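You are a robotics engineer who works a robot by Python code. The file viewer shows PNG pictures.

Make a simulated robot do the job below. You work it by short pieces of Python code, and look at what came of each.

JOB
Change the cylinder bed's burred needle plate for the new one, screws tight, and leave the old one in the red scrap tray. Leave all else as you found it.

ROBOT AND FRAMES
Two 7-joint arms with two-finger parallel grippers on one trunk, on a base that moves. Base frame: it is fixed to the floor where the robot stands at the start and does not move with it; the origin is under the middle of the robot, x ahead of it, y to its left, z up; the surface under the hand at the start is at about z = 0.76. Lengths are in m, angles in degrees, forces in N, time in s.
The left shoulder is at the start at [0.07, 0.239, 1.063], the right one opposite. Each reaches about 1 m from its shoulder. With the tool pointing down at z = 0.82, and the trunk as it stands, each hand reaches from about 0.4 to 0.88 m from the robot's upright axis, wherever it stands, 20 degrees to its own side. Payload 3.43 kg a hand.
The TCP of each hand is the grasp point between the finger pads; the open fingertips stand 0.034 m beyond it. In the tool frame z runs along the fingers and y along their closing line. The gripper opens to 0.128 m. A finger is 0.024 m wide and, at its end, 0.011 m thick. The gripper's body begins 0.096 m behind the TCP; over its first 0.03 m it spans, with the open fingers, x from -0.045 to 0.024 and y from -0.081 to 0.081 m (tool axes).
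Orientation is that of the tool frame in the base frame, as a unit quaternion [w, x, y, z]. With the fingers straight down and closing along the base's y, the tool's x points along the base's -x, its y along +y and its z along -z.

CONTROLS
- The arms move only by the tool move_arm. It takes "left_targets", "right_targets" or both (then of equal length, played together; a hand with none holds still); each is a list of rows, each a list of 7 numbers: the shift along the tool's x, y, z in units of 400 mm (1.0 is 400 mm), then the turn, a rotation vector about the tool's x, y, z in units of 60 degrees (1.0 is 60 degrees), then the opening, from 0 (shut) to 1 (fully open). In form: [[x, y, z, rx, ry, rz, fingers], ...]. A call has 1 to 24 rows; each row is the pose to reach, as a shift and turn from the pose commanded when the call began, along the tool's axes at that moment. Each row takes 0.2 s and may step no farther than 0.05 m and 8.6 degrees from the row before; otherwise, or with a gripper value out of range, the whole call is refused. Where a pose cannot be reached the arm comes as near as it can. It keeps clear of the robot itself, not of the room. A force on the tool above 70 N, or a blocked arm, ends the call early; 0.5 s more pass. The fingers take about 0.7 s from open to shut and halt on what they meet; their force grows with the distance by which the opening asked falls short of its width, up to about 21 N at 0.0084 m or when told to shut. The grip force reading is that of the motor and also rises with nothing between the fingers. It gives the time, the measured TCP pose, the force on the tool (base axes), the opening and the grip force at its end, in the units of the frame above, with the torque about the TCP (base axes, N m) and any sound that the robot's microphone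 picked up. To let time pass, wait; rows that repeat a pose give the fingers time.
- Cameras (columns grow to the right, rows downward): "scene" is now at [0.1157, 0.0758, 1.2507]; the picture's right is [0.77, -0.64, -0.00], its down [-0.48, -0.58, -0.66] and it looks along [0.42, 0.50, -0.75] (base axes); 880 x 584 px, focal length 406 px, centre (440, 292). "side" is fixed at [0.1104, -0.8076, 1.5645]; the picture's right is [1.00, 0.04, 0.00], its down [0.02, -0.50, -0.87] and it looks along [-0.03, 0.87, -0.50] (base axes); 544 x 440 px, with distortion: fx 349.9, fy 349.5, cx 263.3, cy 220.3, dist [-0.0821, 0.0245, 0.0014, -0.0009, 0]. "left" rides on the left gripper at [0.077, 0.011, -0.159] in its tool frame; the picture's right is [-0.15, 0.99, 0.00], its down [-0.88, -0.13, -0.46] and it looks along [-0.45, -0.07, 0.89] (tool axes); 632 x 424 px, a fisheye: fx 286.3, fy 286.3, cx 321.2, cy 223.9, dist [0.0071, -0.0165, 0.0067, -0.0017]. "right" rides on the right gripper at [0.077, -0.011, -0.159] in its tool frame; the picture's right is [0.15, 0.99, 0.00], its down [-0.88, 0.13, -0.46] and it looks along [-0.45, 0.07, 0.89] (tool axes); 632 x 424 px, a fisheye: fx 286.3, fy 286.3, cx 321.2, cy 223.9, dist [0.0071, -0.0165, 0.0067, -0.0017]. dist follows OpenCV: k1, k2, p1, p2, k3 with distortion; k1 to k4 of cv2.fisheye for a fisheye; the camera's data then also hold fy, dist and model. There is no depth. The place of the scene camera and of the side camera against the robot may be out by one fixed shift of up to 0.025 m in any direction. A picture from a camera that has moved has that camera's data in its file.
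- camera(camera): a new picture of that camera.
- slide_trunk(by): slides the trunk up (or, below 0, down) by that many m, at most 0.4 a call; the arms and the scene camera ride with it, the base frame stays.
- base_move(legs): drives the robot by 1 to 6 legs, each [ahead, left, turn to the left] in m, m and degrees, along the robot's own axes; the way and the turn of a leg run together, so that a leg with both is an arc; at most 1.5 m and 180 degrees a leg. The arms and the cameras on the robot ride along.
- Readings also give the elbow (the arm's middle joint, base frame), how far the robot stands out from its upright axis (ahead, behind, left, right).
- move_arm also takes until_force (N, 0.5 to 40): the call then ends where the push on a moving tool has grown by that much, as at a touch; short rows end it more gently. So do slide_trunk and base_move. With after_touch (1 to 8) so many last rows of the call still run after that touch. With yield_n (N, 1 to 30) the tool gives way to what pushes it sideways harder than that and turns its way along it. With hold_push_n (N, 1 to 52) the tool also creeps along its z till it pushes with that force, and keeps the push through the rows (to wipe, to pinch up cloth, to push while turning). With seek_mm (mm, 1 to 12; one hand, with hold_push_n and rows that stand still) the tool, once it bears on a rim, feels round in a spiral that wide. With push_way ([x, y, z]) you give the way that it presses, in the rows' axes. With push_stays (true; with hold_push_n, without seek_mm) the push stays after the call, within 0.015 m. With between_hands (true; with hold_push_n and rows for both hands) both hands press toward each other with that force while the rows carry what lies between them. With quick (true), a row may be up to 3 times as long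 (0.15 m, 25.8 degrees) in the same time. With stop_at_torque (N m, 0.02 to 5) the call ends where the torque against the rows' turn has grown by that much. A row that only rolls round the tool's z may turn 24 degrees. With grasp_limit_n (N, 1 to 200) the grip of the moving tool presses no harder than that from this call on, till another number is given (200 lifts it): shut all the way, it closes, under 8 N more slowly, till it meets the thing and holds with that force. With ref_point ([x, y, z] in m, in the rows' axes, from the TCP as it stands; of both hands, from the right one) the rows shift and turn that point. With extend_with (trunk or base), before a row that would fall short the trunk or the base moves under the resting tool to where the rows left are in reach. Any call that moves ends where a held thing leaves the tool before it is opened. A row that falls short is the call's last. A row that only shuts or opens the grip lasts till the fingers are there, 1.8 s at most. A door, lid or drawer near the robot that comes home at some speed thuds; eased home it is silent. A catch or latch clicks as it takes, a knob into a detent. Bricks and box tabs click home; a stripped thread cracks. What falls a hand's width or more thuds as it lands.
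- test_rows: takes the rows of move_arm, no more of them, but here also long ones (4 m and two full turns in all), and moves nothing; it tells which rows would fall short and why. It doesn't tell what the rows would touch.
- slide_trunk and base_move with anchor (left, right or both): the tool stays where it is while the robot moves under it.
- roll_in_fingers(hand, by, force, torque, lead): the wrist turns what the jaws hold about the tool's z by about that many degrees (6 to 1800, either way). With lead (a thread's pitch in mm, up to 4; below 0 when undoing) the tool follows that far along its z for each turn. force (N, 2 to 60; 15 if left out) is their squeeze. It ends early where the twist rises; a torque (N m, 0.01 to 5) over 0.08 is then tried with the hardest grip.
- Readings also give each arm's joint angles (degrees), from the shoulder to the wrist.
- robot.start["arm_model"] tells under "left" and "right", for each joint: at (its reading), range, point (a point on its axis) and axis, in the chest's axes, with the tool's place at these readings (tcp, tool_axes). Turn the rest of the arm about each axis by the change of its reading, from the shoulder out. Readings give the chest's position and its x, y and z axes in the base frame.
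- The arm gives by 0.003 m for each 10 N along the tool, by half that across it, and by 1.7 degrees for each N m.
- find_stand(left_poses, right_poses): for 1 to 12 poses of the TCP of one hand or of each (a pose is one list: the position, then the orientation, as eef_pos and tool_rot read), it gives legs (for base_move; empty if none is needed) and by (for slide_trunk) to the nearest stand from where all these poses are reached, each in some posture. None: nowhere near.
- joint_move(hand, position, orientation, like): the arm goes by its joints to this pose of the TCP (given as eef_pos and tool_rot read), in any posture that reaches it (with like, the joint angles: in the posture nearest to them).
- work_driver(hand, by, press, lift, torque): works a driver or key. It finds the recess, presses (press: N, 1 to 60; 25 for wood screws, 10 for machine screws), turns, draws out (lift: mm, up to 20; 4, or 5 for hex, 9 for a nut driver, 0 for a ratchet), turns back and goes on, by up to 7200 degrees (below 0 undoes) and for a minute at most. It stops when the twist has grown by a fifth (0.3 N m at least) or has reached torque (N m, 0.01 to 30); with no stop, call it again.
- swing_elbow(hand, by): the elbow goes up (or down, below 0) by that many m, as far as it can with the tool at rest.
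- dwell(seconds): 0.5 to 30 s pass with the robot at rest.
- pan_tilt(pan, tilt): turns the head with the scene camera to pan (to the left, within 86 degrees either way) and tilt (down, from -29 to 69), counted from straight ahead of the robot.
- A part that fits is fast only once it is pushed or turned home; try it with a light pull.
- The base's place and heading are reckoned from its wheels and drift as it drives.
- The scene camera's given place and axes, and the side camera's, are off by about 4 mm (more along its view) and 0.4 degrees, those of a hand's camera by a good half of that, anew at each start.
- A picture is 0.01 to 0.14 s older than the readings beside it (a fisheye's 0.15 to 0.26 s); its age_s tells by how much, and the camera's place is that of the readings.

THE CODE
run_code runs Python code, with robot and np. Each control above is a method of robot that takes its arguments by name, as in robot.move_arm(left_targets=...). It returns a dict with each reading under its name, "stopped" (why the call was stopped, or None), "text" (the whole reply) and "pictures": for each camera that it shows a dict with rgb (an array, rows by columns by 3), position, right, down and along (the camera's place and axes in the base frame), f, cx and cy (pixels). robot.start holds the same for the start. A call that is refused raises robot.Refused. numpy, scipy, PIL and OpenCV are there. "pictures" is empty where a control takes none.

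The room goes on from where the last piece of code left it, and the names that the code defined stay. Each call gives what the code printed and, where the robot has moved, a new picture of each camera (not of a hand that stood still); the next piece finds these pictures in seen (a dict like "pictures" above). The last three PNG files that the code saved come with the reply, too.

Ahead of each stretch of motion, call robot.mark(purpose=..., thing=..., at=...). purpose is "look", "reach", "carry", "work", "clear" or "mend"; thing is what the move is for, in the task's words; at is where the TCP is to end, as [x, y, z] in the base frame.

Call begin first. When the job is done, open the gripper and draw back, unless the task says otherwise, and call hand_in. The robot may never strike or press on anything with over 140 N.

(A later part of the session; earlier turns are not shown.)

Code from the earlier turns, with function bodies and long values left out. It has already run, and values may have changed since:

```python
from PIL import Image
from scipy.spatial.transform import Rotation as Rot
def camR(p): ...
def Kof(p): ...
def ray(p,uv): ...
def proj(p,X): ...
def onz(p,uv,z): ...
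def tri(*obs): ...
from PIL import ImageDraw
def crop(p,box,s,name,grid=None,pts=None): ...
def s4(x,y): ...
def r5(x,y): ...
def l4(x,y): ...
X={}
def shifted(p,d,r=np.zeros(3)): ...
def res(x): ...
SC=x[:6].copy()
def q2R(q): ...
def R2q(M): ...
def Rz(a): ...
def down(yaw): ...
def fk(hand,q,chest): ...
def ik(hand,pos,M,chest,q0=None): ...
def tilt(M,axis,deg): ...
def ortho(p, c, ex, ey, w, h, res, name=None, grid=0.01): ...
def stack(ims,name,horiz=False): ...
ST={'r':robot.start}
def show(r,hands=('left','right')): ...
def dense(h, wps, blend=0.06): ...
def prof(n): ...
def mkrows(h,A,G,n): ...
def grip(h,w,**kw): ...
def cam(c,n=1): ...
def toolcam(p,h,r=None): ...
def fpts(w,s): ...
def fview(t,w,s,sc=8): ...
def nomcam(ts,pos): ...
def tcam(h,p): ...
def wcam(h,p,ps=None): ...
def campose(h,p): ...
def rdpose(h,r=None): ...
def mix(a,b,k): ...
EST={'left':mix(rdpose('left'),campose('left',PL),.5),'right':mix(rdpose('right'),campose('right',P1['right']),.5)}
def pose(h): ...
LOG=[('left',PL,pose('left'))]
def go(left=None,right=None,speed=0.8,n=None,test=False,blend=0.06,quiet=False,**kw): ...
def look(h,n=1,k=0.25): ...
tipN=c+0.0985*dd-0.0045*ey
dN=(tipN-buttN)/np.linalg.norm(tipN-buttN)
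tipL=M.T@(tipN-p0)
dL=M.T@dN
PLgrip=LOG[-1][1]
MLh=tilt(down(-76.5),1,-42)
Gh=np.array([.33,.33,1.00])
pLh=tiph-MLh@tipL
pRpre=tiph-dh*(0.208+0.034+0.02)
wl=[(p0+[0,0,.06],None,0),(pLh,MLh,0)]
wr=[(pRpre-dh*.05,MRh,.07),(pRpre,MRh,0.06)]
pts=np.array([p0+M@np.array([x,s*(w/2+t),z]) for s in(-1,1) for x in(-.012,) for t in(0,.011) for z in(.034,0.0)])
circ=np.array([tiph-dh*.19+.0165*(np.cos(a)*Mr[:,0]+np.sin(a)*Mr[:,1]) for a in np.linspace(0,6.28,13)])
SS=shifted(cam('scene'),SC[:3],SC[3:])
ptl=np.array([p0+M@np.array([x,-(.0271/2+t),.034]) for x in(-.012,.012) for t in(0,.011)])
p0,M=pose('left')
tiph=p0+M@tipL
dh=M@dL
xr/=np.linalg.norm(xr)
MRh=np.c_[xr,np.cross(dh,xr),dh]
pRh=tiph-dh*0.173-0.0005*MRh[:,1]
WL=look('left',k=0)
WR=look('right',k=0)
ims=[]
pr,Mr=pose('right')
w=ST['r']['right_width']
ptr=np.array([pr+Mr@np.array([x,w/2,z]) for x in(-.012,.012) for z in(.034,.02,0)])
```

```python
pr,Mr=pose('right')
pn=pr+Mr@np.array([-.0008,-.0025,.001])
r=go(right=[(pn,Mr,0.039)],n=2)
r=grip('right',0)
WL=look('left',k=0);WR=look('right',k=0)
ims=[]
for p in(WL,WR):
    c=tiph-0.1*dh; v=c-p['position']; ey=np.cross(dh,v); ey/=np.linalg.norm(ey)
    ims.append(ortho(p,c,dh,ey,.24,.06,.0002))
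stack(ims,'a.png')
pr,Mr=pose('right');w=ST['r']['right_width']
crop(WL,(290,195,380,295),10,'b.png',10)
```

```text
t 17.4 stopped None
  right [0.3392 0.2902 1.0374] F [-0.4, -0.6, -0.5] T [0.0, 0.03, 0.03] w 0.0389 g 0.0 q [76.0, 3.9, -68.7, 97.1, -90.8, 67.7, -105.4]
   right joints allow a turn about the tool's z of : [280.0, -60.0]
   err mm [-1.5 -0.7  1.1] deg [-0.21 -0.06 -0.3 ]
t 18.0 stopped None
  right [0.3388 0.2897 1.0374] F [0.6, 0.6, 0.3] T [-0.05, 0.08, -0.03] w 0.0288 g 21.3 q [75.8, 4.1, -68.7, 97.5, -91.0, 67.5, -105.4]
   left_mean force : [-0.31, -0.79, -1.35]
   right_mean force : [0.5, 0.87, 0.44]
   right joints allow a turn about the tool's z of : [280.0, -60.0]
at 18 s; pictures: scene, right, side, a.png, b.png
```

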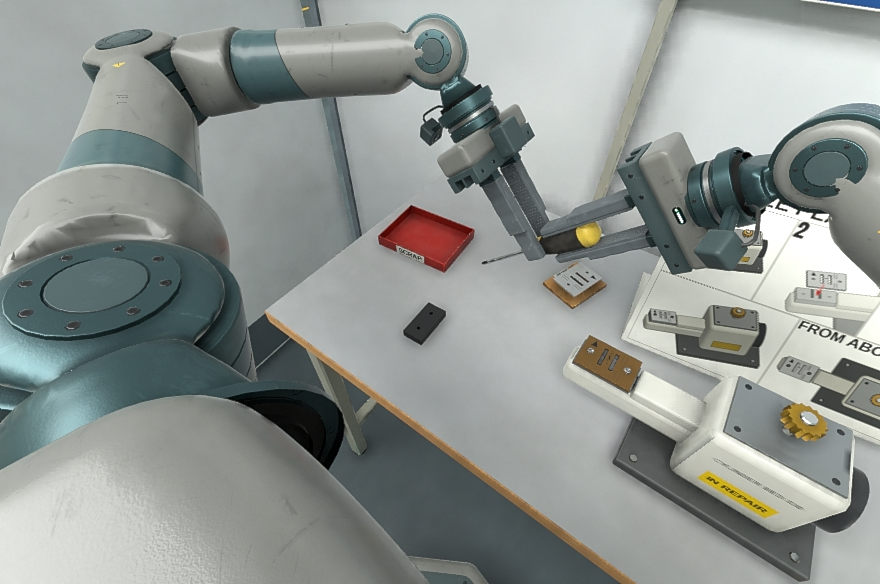

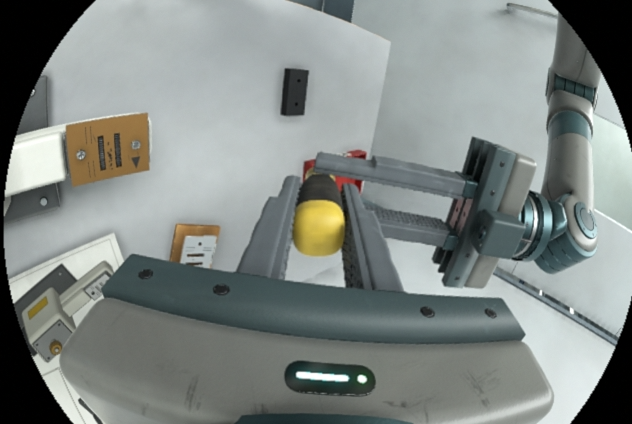

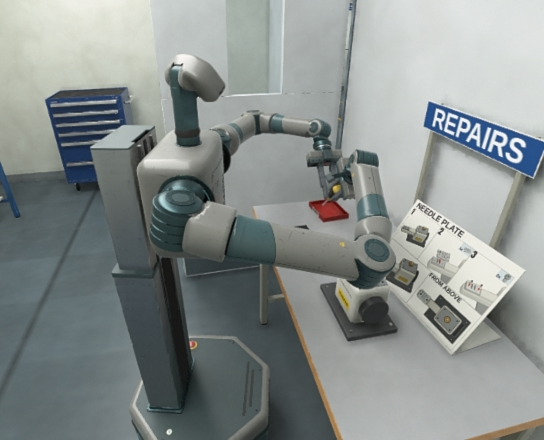

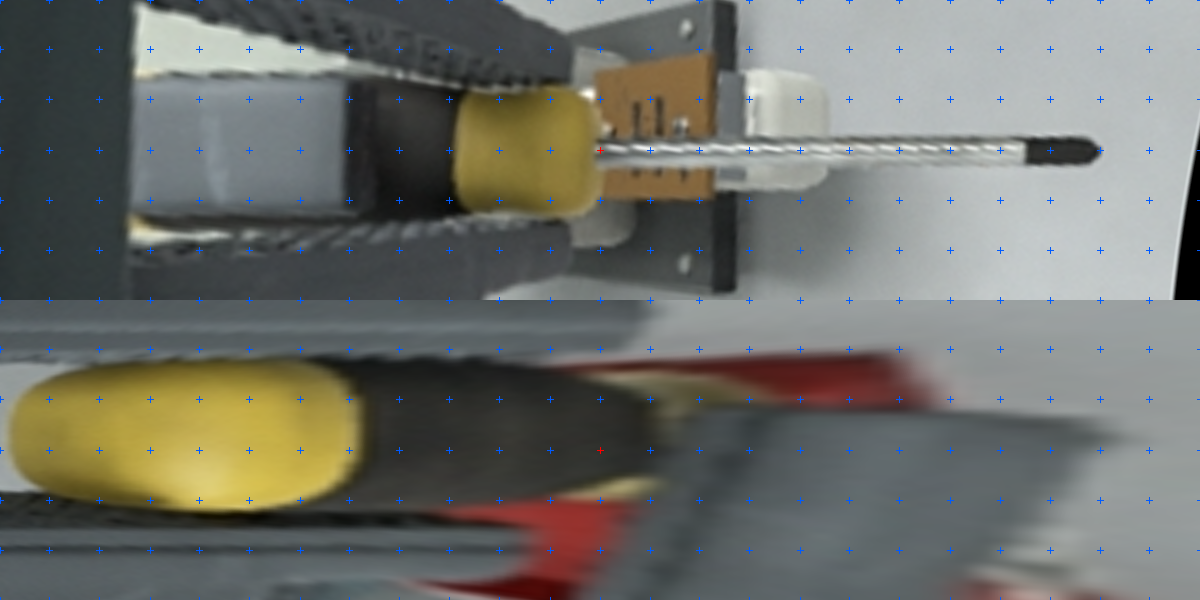

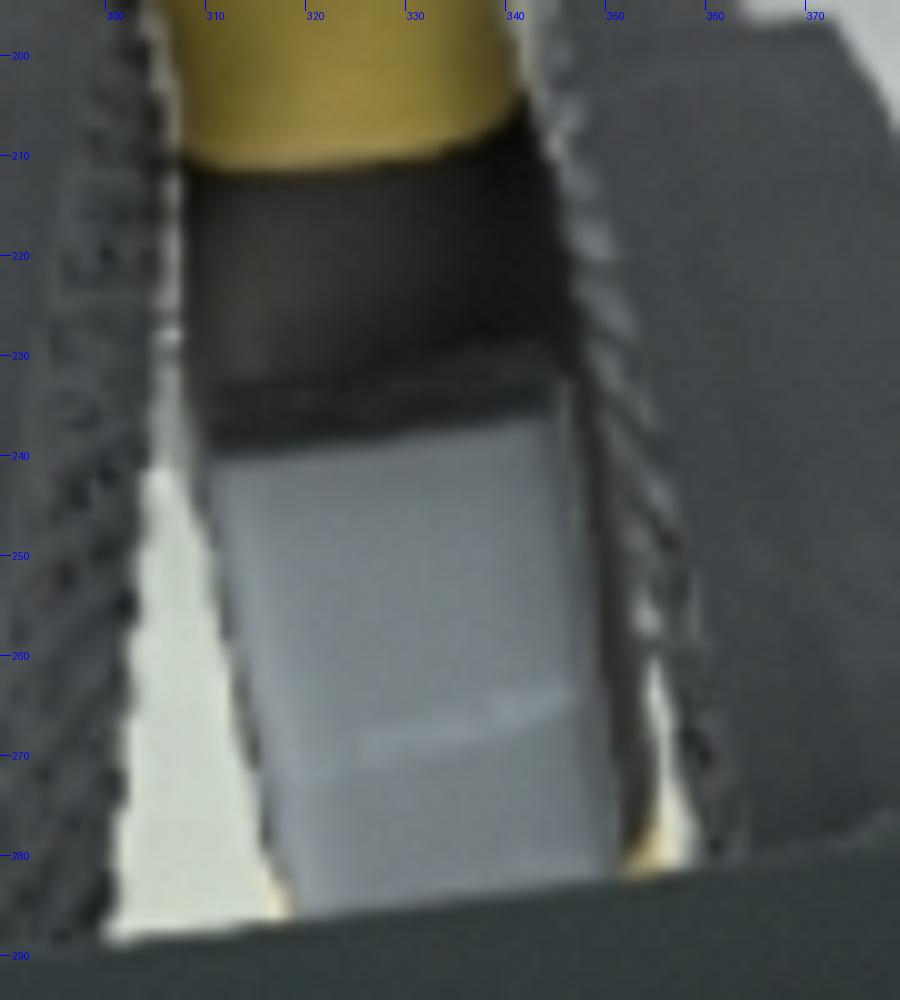

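```python
HO={'left':tuple(a.copy() for a in pose('left')),'right':tuple(a.copy() for a in pose('right'))}
U=Rz(14.2)@[0,1,0];V=Rz(14.2)@[1,0,0];Z=np.array([0,0,1.])
cP=(X['scrA']+X['scrB'])/2+[.004,0,0]
print([(i,l[0]) for i,l in enumerate(LOG)])
ims=[ortho(wcam(*LOG[i]),cP,-U,V,.11,.07,.0002) for i in(3,5)]
ims2=[ortho(wcam(*LOG[2]),cP,-U,V,.11,.07,.0002),ortho(shifted(cam('scene',3),SC[:3],SC[3:]),cP,-U,V,.11,.07,.0002)]
stack([np.concatenate([np.asarray(i) for i in ims],1),np.concatenate([np.asarray(i) for i in ims2],1)],'a.png')
```

```text
[(0, 'left'), (1, 'left'), (2, 'left'), (3, 'right'), (4, 'left'), (5, 'right'), (6, 'left'), (7, 'right')]
at 18 s; pictures: a.png
```

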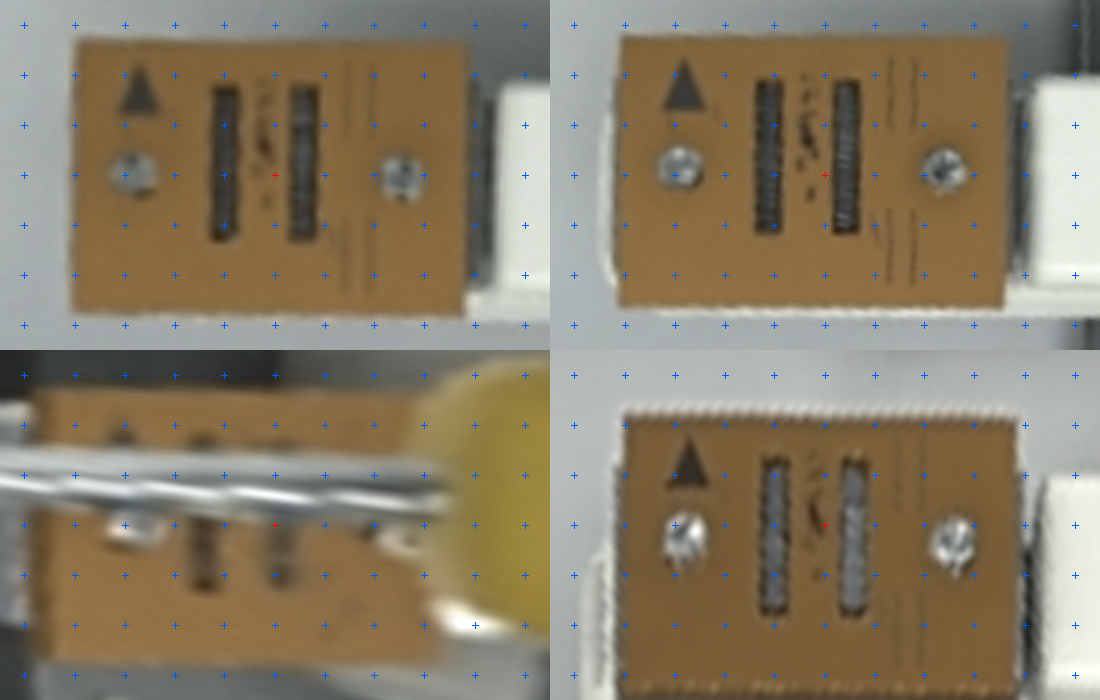

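```python
sA=cP+.0286*U+.0005*V; sB=cP-.025*U
robot.mark(purpose='clear',thing='screwdriver',at=(pose('left')[0]-.045*pose('left')[1][:,2]).tolist())
r=grip('left',0.05)
p0,M=pose('left')
pPark=sA+.11*U+[0,0,.035]; MPark=tilt(down(-75.8),1,-42)
TIP=np.array([0,0,.172]); MD=down(-30)
pRA=sA+[0,0,.172+.014]
wl=[(p0-.04*M[:,2],None,.07),(p0-.04*M[:,2]+[0,.015,-.04],None,.07),(pPark,MPark,.07)]
wr=[(pRA,MD,0)]
go(left=wl,right=wr,test=True,blend=.03)
# clearance check between left fingertips and the driver along the way
Al=dense('left',wl,.03)[0];Ar=dense('right',wr,.03)[0]
for i in range(0,401,25):
    Ml=Rot.from_quat(Al[i,3:]).as_matrix();Mr=Rot.from_quat(Ar[i,3:]).as_matrix()
    f=[Mr.T@(Al[i,:3]+Ml@[x,y,.034]-Ar[i,:3]) for x in(-.012,) for y in(-.03,.03)]
    print(i,np.round(f,3).tolist(),np.round(Ar[i,:3]+Mr@TIP,3))
```

```text
t 18.8 stopped None
  left [0.3279 0.3451 1.0223] F [0.4, 0.0, -0.3] T [0.0, 0.0, 0.04] w 0.0505 g 0.1 q [76.8, 79.6, -72.3, 123.9, 114.6, -60.2, -37.9]
   left_mean force : [-0.03, -0.75, -0.7]
   right_mean force : [0.07, 0.74, 0.32]
   left joints allow a turn about the tool's z of : [130.0, -210.0]
rows 12 maxstep 0.7999549858363553
every row is in reach
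0 [[0.031, -0.005, 0.041], [-0.029, -0.005, 0.041]] [0.312 0.409 0.915]
25 [[0.031, 0.011, 0.044], [-0.029, 0.013, 0.045]] [0.316 0.399 0.911]
50 [[0.032, 0.026, 0.045], [-0.027, 0.032, 0.047]] [0.32  0.389 0.907]
75 [[0.035, 0.039, 0.048], [-0.025, 0.047, 0.051]] [0.324 0.378 0.903]
100 [[0.037, 0.044, 0.057], [-0.022, 0.055, 0.06]] [0.328 0.367 0.899]
125 [[0.04, 0.047, 0.07], [-0.019, 0.061, 0.074]] [0.331 0.356 0.896]
150 [[0.042, 0.049, 0.082], [-0.015, 0.065, 0.086]] [0.334 0.344 0.893]
175 [[0.046, 0.048, 0.092], [-0.011, 0.067, 0.096]] [0.336 0.332 0.891]
200 [[0.049, 0.044, 0.1], [-0.006, 0.066, 0.104]] [0.338 0.319 0.889]
225 [[0.052, 0.04, 0.107], [-0.002, 0.065, 0.112]] [0.34  0.306 0.887]
250 [[0.056, 0.037, 0.115], [0.003, 0.065, 0.12]] [0.341 0.293 0.886]
275 [[0.059, 0.035, 0.123], [0.007, 0.065, 0.128]] [0.342 0.28  0.885]
300 [[0.062, 0.033, 0.132], [0.012, 0.066, 0.136]] [0.343 0.267 0.884]
325 [[0.065, 0.032, 0.141], [0.016, 0.068, 0.144]] [0.343 0.254 0.884]
350 [[0.068, 0.032, 0.15], [0.022, 0.07, 0.152]] [0.343 0.24  0.884]
375 [[0.072, 0.033, 0.159], [0.027, 0.073, 0.16]] [0.342 0.227 0.885]
400 [[0.076, 0.035, 0.168], [0.033, 0.077, 0.168]] [0.341 0.213 0.886]
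at 19 s; pictures: scene, left, side
```

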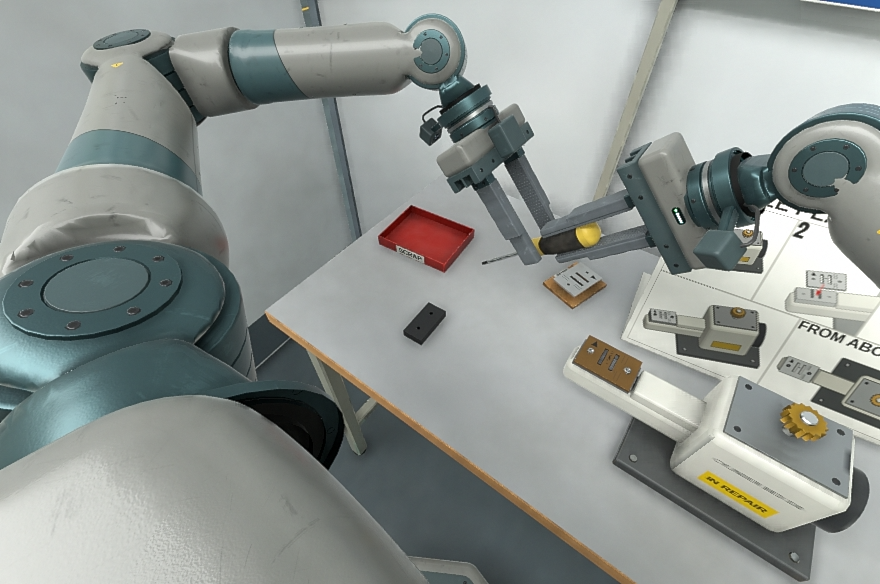

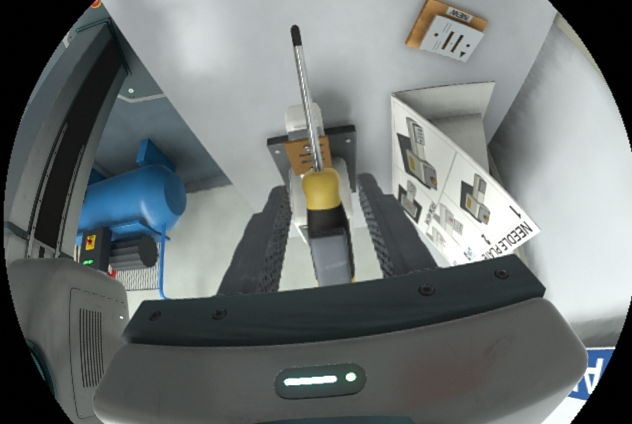

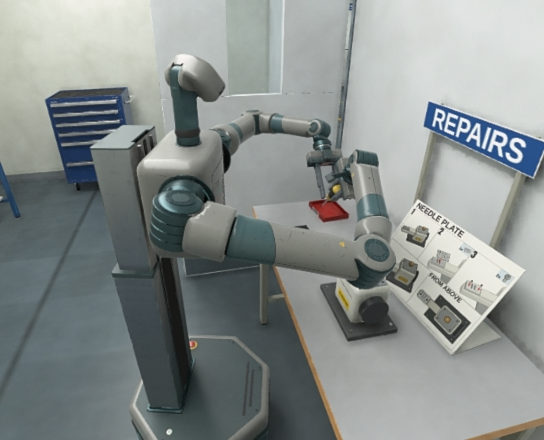

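```python
robot.mark(purpose='carry',thing='screwdriver',at=pRA.tolist())
wr=[(pose('right')[0]*.5+pRA*.5+[0,0,.008],mix(pose('right'),(pRA,MD),.5)[1],0),(pRA,MD,0)]
r=go(left=wl,right=wr,blend=.03,speed=.7)
WL=look('left',2);WR=look('right',2);SS=shifted(cam('scene',2),SC[:3],SC[3:])
def around(p,Xc,hw,hh,s,pts=None):
    c=proj(p,Xc).round().astype(int); crop(p,(c[0]-hw,c[1]-hh,c[0]+hw,c[1]+hh),s,'/tmp/t.png',10,None if pts is None else proj(p,np.array(pts))); return Image.open('/tmp/t.png').copy()
pr,Mr=pose('right'); tp=pr+Mr@TIP
for p,nm in((WL,'a.png'),(WR,'b.png'),(SS,'c.png')): around(p,sA,45,40,11,[sA,sB,tp]).save(nm)
```

```text
t 21.9 stopped None
  left [0.3154 0.3218 0.9052] F [0.3, 0.4, 0.3] T [-0.01, -0.03, 0.01] w 0.0695 g 0.0 q [67.8, 77.5, -82.3, 125.7, 103.0, -45.5, -39.2]
  right [0.3396 0.2142 1.0574] F [0.6, 0.4, -0.5] T [0.02, 0.02, 0.01] w 0.0288 g 20.7 q [96.9, -4.5, -80.5, 89.8, -83.4, 98.7, -54.9]
   left joints allow a turn about the tool's z of : [130.0, -210.0]
   right joints allow a turn about the tool's z of : [230.0, -110.0]
   err mm [ 1.2  2.  -1.7] deg [-0.08 -0.05 -0.26]
   err mm [-1.5  1.1 -0.5] deg [ 0.33 -0.09  0.2 ]
at 22 s; pictures: scene, right, left, side, b.png, t.png, c.png
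```

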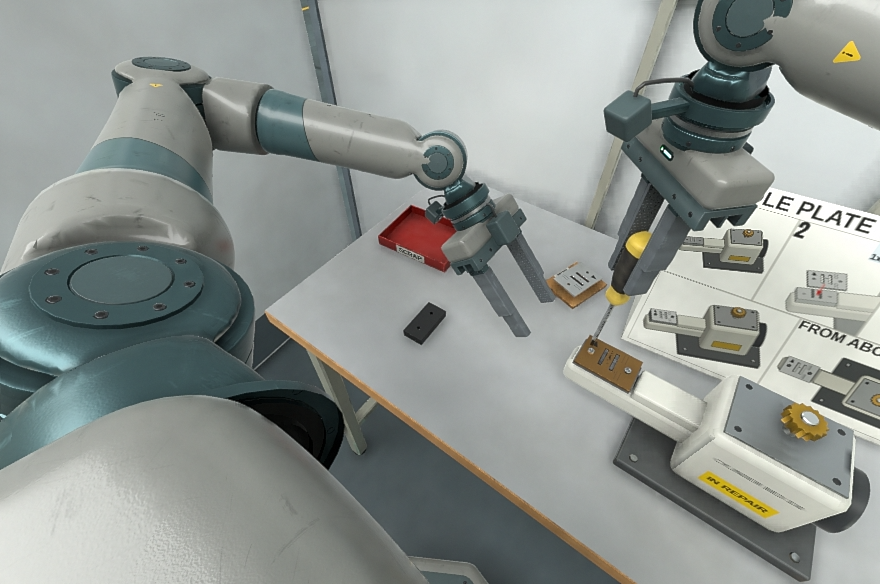

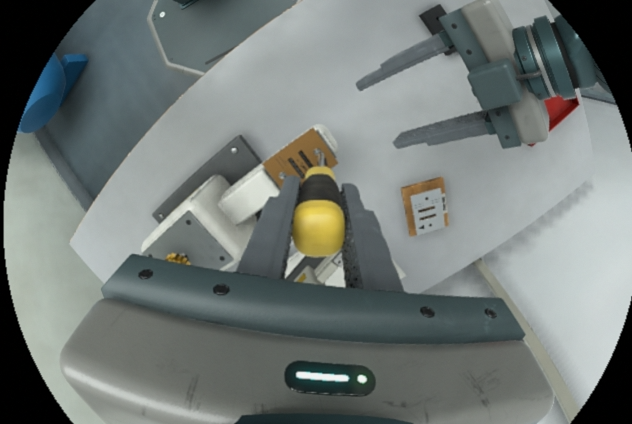

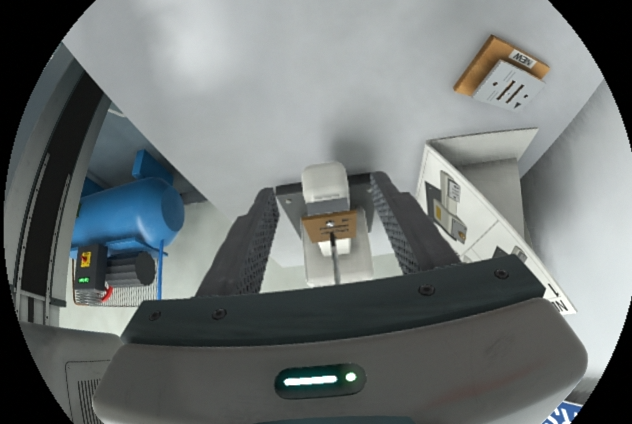

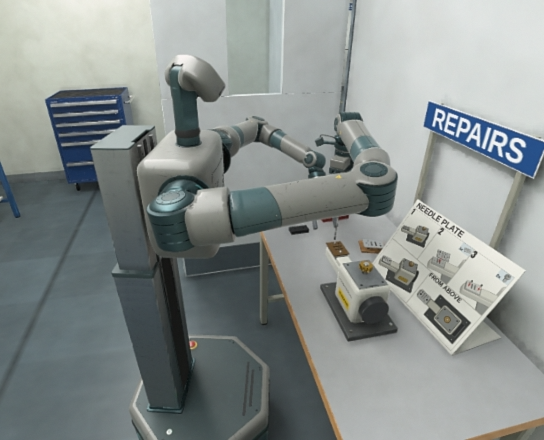

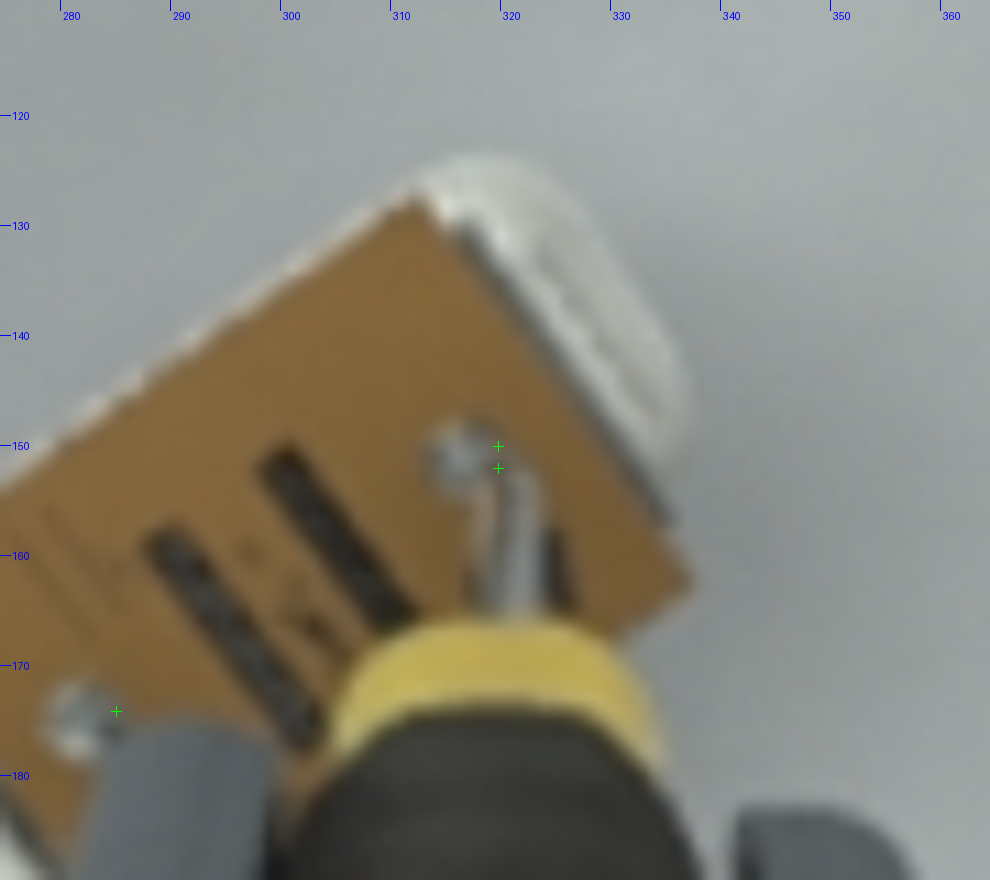

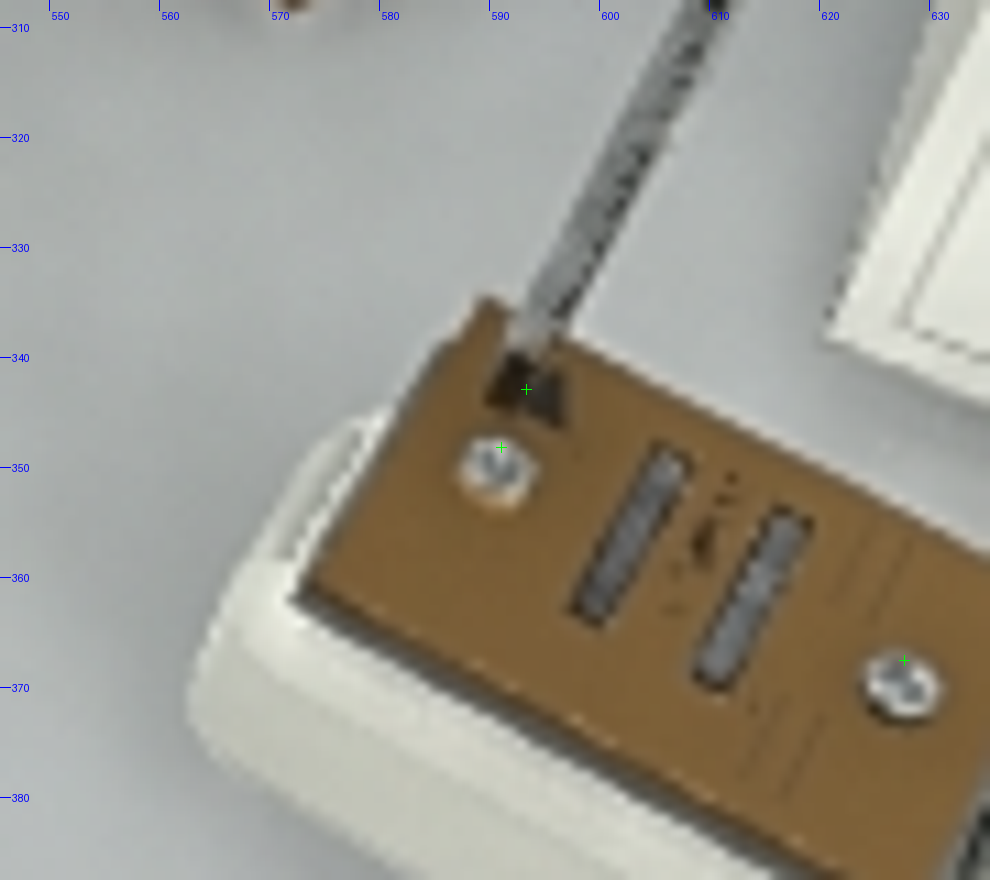

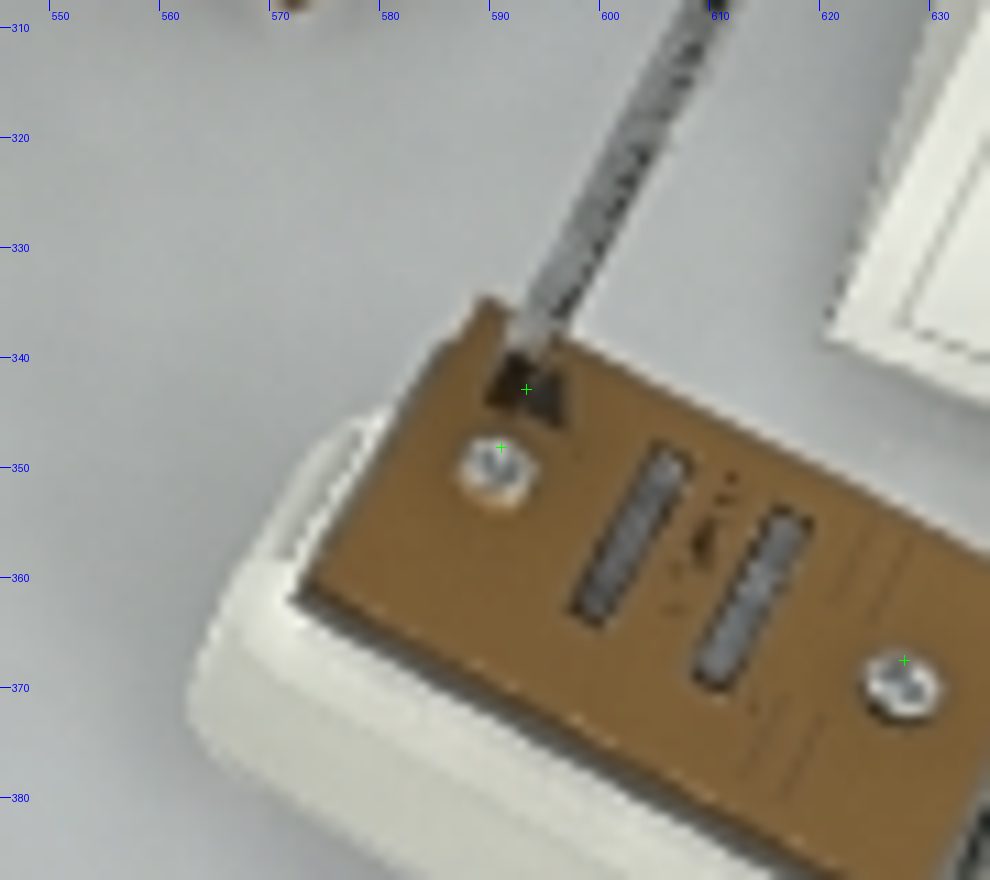

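```python
def crop(p,box,s,name=None,grid=None,pts=None,gam=1):
    box=tuple(int(b) for b in box)
    a=np.asarray(p['rgb']).astype(np.uint8)
    if gam!=1: a=(255*(a/255.)**gam).astype(np.uint8)
    im=Image.fromarray(a).crop(box)
    im=im.resize((int(im.width*s),int(im.height*s)),Image.BICUBIC)
    d=ImageDraw.Draw(im)
    if grid:
        for u in range((box[0]//grid+1)*grid,box[2],grid):
            x=(u-box[0]+.5)*s; d.line([(x,0),(x,10)],fill=(0,0,255)); d.text((x+2,10),str(u),fill=(0,0,255))
        for v in range((box[1]//grid+1)*grid,box[3],grid):
            y=(v-box[1]+.5)*s; d.line([(0,y),(10,y)],fill=(0,0,255)); d.text((12,y-5),str(v),fill=(0,0,255))
    if pts is not None:
        for u,v in np.atleast_2d(pts):
            x=(u-box[0]+.5)*s;y=(v-box[1]+.5)*s
            d.line([(x-5,y),(x+5,y)],fill=(0,255,0));d.line([(x,y-5),(x,y+5)],fill=(0,255,0))
    if name: im.save(name)
    return im
def around(p,Xc,hw,hh,s,pts=None,gam=1):
    c=proj(p,Xc).round().astype(int); print('box',c[0]-hw,c[1]-hh,'scale',s)
    return crop(p,(c[0]-hw,c[1]-hh,c[0]+hw,c[1]+hh),s,None,10,None if pts is None else proj(p,np.array(pts)),gam)
def vview(p,c,w=.04,h=.06,res=.0001,grid=.005):
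    v=c-p['position']; ex=np.cross(v,Z); ex/=np.linalg.norm(ex); print('right =',ex,'elev',np.degrees(np.arcsin(-v[2]/np.linalg.norm(v))).round(1))
    return ortho(p,c,ex,Z,w,h,res,grid=grid)
stack([vview(p,sA+[0,0,.015]) for p in(WL,SS,WR)],'a.png',True)
around(WL,sA,45,40,11,[sA,sB,tp]).save('b.png')
```

```text
right = [-0.9783 -0.2072  0.    ] elev 17.8
right = [ 0.2797 -0.9601  0.    ] elev 51.3
right = [-0.3765 -0.9264  0.    ] elev 76.9
box 286 184 scale 11
at 22 s; pictures: a.png, b.png
```

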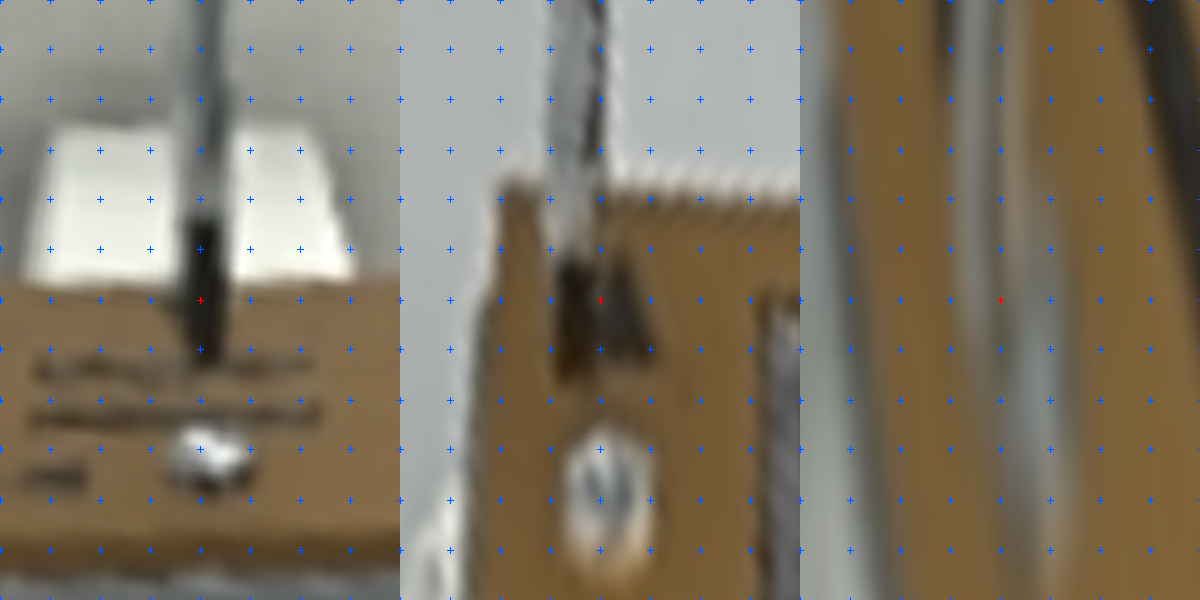

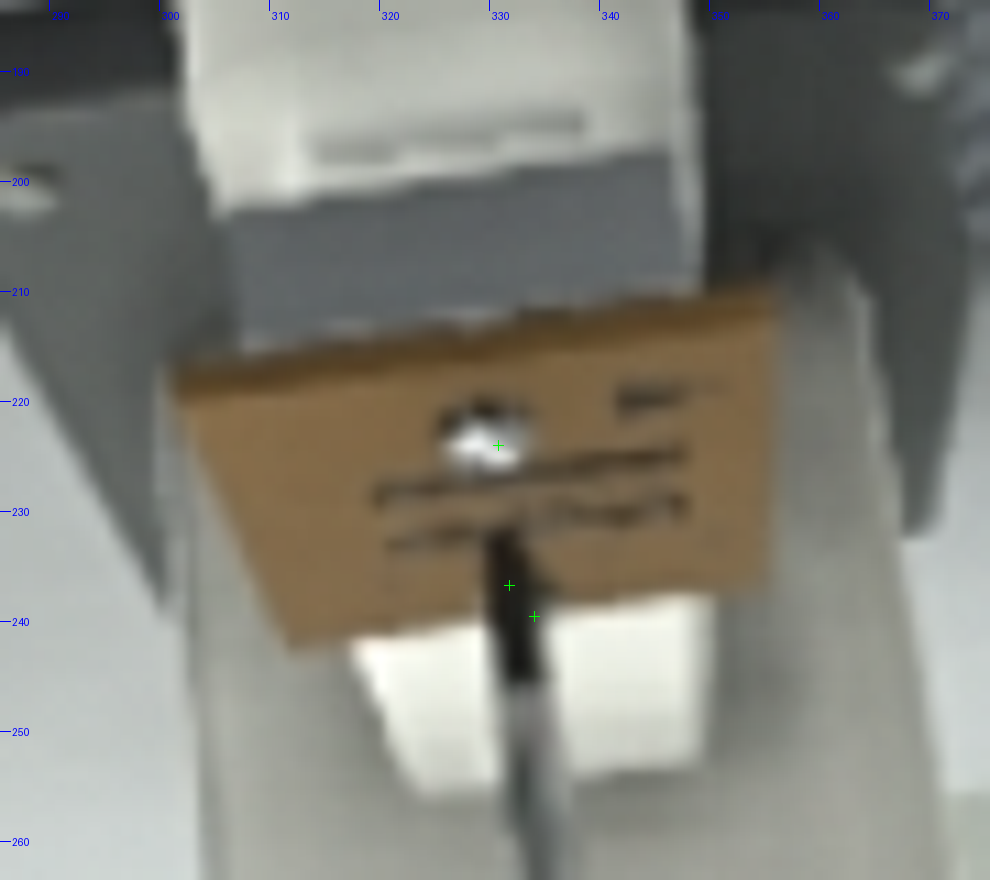

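```python
def scn(n=2): return shifted(cam('scene',n),SC[:3],SC[3:])
def nudge(h,d,n=2,w=None,**kw): return go(**{h:[(pose(h)[0]+np.array(d),None,w)]},n=n,**kw)
pn=pose('right')[0]-.0038*U-.001*V-[0,0,.0035]
robot.mark(purpose='carry',thing='screwdriver',at=pn.tolist())
r=go(right=[(pn,None,0)],n=2)
WL=look('left',2,0);WR=look('right',2,0);SS=scn()
stack([vview(p,sA+[0,0,.015]) for p in(WL,SS,WR)],'a.png',True)
```

```text
t 22.8 stopped None
  right [0.3396 0.2098 1.055 ] F [0.1, -0.6, -0.8] T [0.04, 0.01, -0.01] w 0.0288 g 21.0 q [96.7, -3.9, -80.6, 90.7, -83.5, 98.6, -54.6]
   right joints allow a turn about the tool's z of : [230.0, -110.0]
   err mm [-0.7  0.7  0.9] deg [ 0.21 -0.04  0.15]
right = [-0.9783 -0.2072  0.    ] elev 17.8
right = [ 0.2798 -0.9601  0.    ] elev 51.3
right = [-0.3311 -0.9436  0.    ] elev 77.0
at 23 s; pictures: scene, right, side, a.png
```

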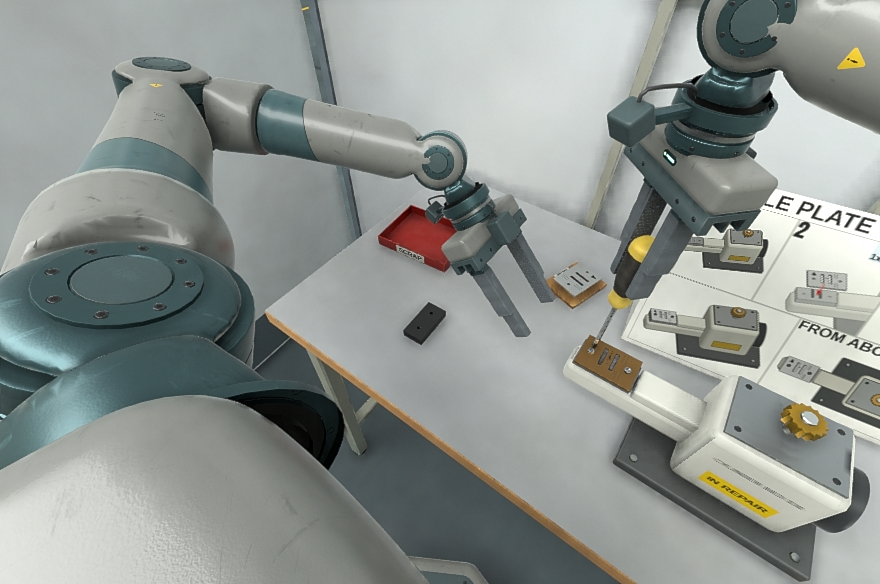

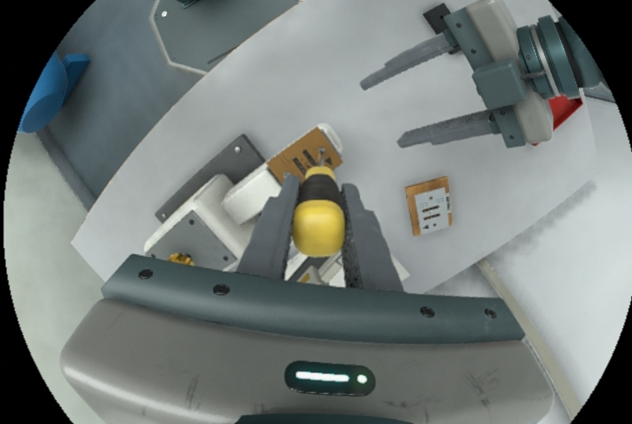

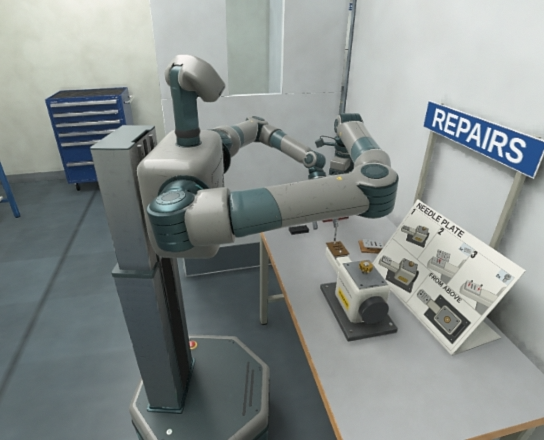

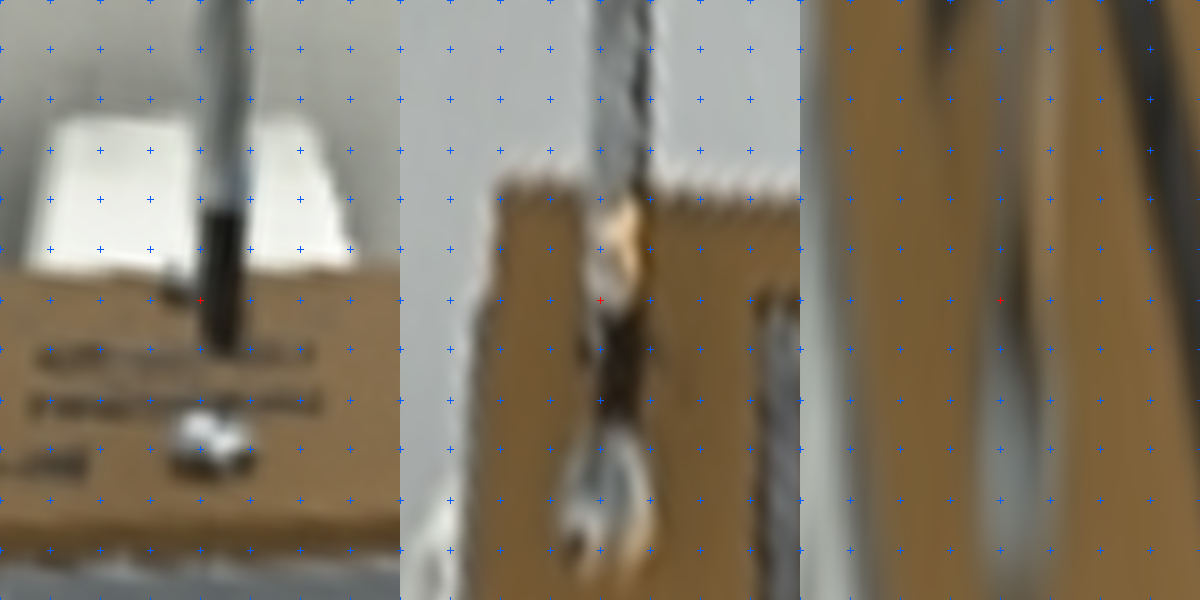

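```python
RA=tuple(a.copy() for a in pose('right'))
robot.mark(purpose='work',thing='needle plate screw',at=(RA[0]-[0,0,.008]).tolist())
r=robot.work_driver(hand='right',by=-360,press=10,lift=4); ST['r']=r; print(r['text'])
EST['right']=rdpose('right')
WL=look('left',2,0);WR=look('right',2,.5);SS=scn()
stack([vview(p,sA+[0,0,.015]) for p in(WL,SS,WR)],'a.png',True)
print(pose('right'))
```

```text
time: 78.7
left_eef_pos: [0.3158, 0.322, 0.9053]
left_tool_rot: [0.283, 0.575, 0.735, -0.221]
left_force: [-0.1, 0.4, 0.5]
left_wrist_torque: [0.01, 0.01, 0.01]
left_width: 0.0695
left_grip_force: 0.0
left_joint angles: [67.8, 77.5, -82.3, 125.7, 103.1, -45.5, -39.2]
left_elbow: [0.0293, 0.7041, 1.1407]
right_eef_pos: [0.3403, 0.2124, 1.0521]
right_tool_rot: [0.002, -0.46, 0.888, -0.003]
right_force: [-0.6, -1.0, -0.6]
right_wrist_torque: [0.01, -0.01, -0.02]
right_width: 0.0287
right_grip_force: 20.6
right_joint angles: [95.5, -4.5, -79.8, 90.2, -85.0, 99.7, -139.3]
right_elbow: [0.3351, -0.1239, 1.2261]
trunk travel left (down, up): [-0.663, 0.277]
robot x, y, heading: [-0.1569, 0.0529, -0.2]
stands out: [0.573, 0.299, 0.729, 0.301]
chest position: [-0.152, 0.0535, 1.1833]
chest axes: [[1.0, -0.0013, -0.0036], [0.0013, 1.0, -0.0023], [0.0036, 0.0023, 1.0]]
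head pan, tilt: [50.2, 48.8]
turned: -170.0
right = [-0.9783 -0.2072  0.    ] elev 17.8
right = [ 0.2798 -0.9601  0.    ] elev 51.3
right = [ 0.876  -0.4823  0.    ] elev 76.6
(array([0.3405, 0.212 , 1.0512]), array([[-0.5768, -0.8168,  0.0067],
       [-0.8169,  0.5768, -0.0033],
       [-0.0011, -0.0074, -1.    ]]))
at 79 s; pictures: scene, right, side, a.png
```

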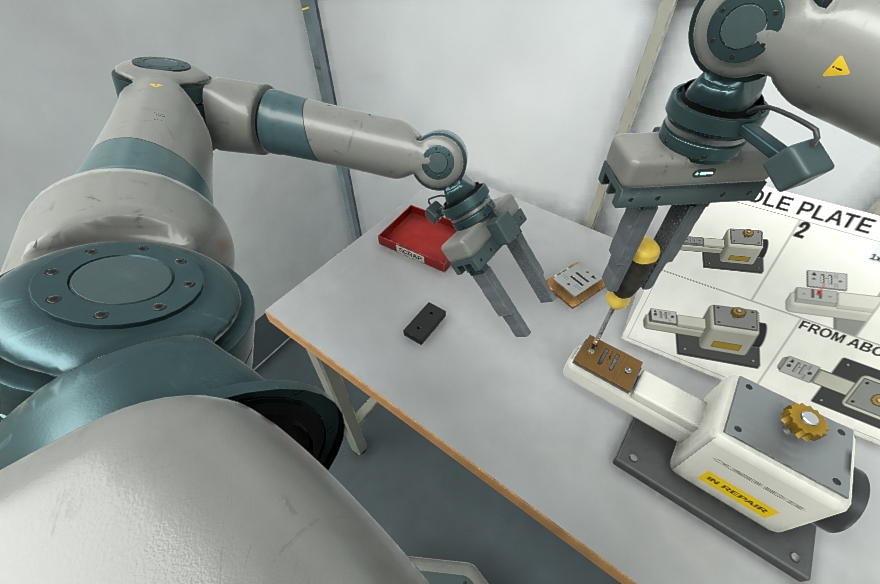

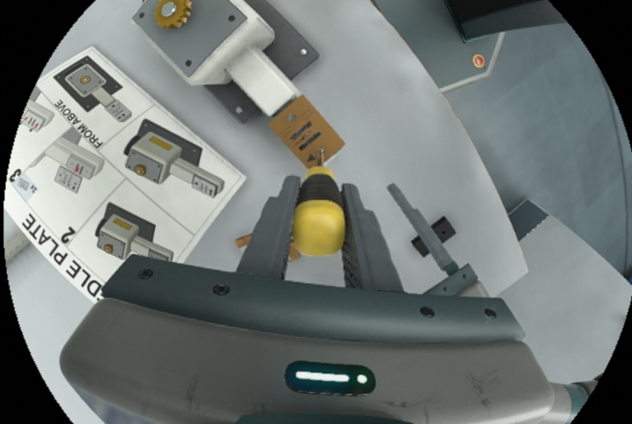

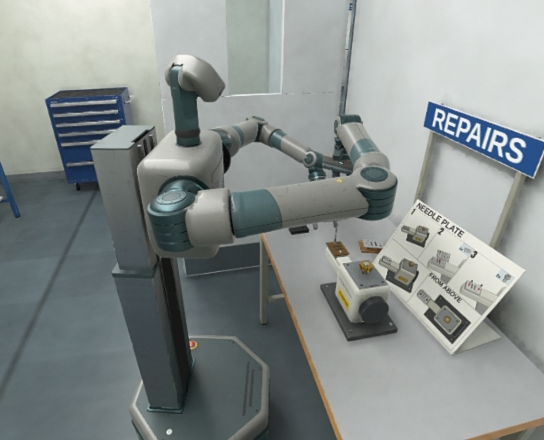

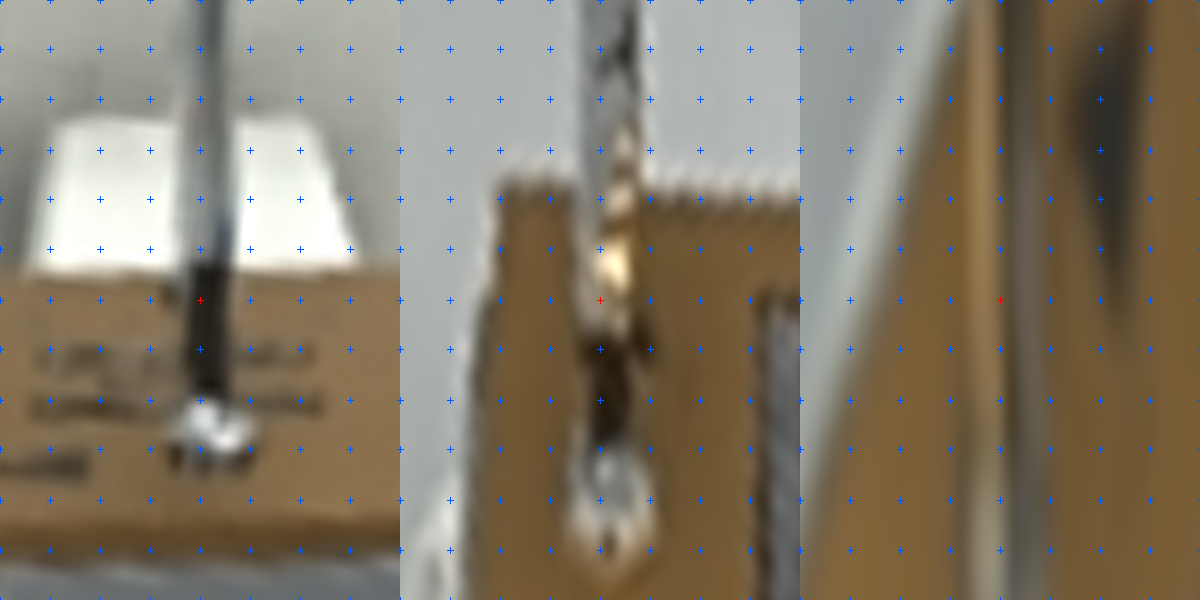

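```python
import time
pB=RA[0]+.0008*U+.0008*V-.054*U-[0,0,.001]
robot.mark(purpose='carry',thing='screwdriver',at=pB.tolist())
p0,M=pose('right')
r=go(right=[(p0+[0,0,.010],mix((p0,M),(p0,MD),.08)[1],0),(pB+[0,0,.005],mix((p0,M),(p0,MD),.9)[1],0),(pB,MD,0)],blend=.02)
WL=look('left',2,0);WR=look('right',2,.2);SS=scn()
stack([vview(p,sB+[0,0,.015]) for p in(WL,SS,WR)],'a.png',True)
```

```text
t 82.6 stopped None
  right [0.3537 0.1567 1.052 ] F [-0.7, 0.1, -1.3] T [-0.02, 0.01, 0.01] w 0.0287 g 20.7 q [98.0, 3.4, -82.8, 96.1, -81.7, 96.3, -56.4]
   right joints allow a turn about the tool's z of : [260.0, -110.0]
   err mm [-0.5 -1.1 -1.1] deg [ 0.41 -0.23  0.09]
right = [-0.9773 -0.212   0.    ] elev 15.0
right = [ 0.1456 -0.9893  0.    ] elev 51.2
right = [-0.3349 -0.9422  0.    ] elev 77.1
at 83 s; pictures: scene, right, side, a.png
```

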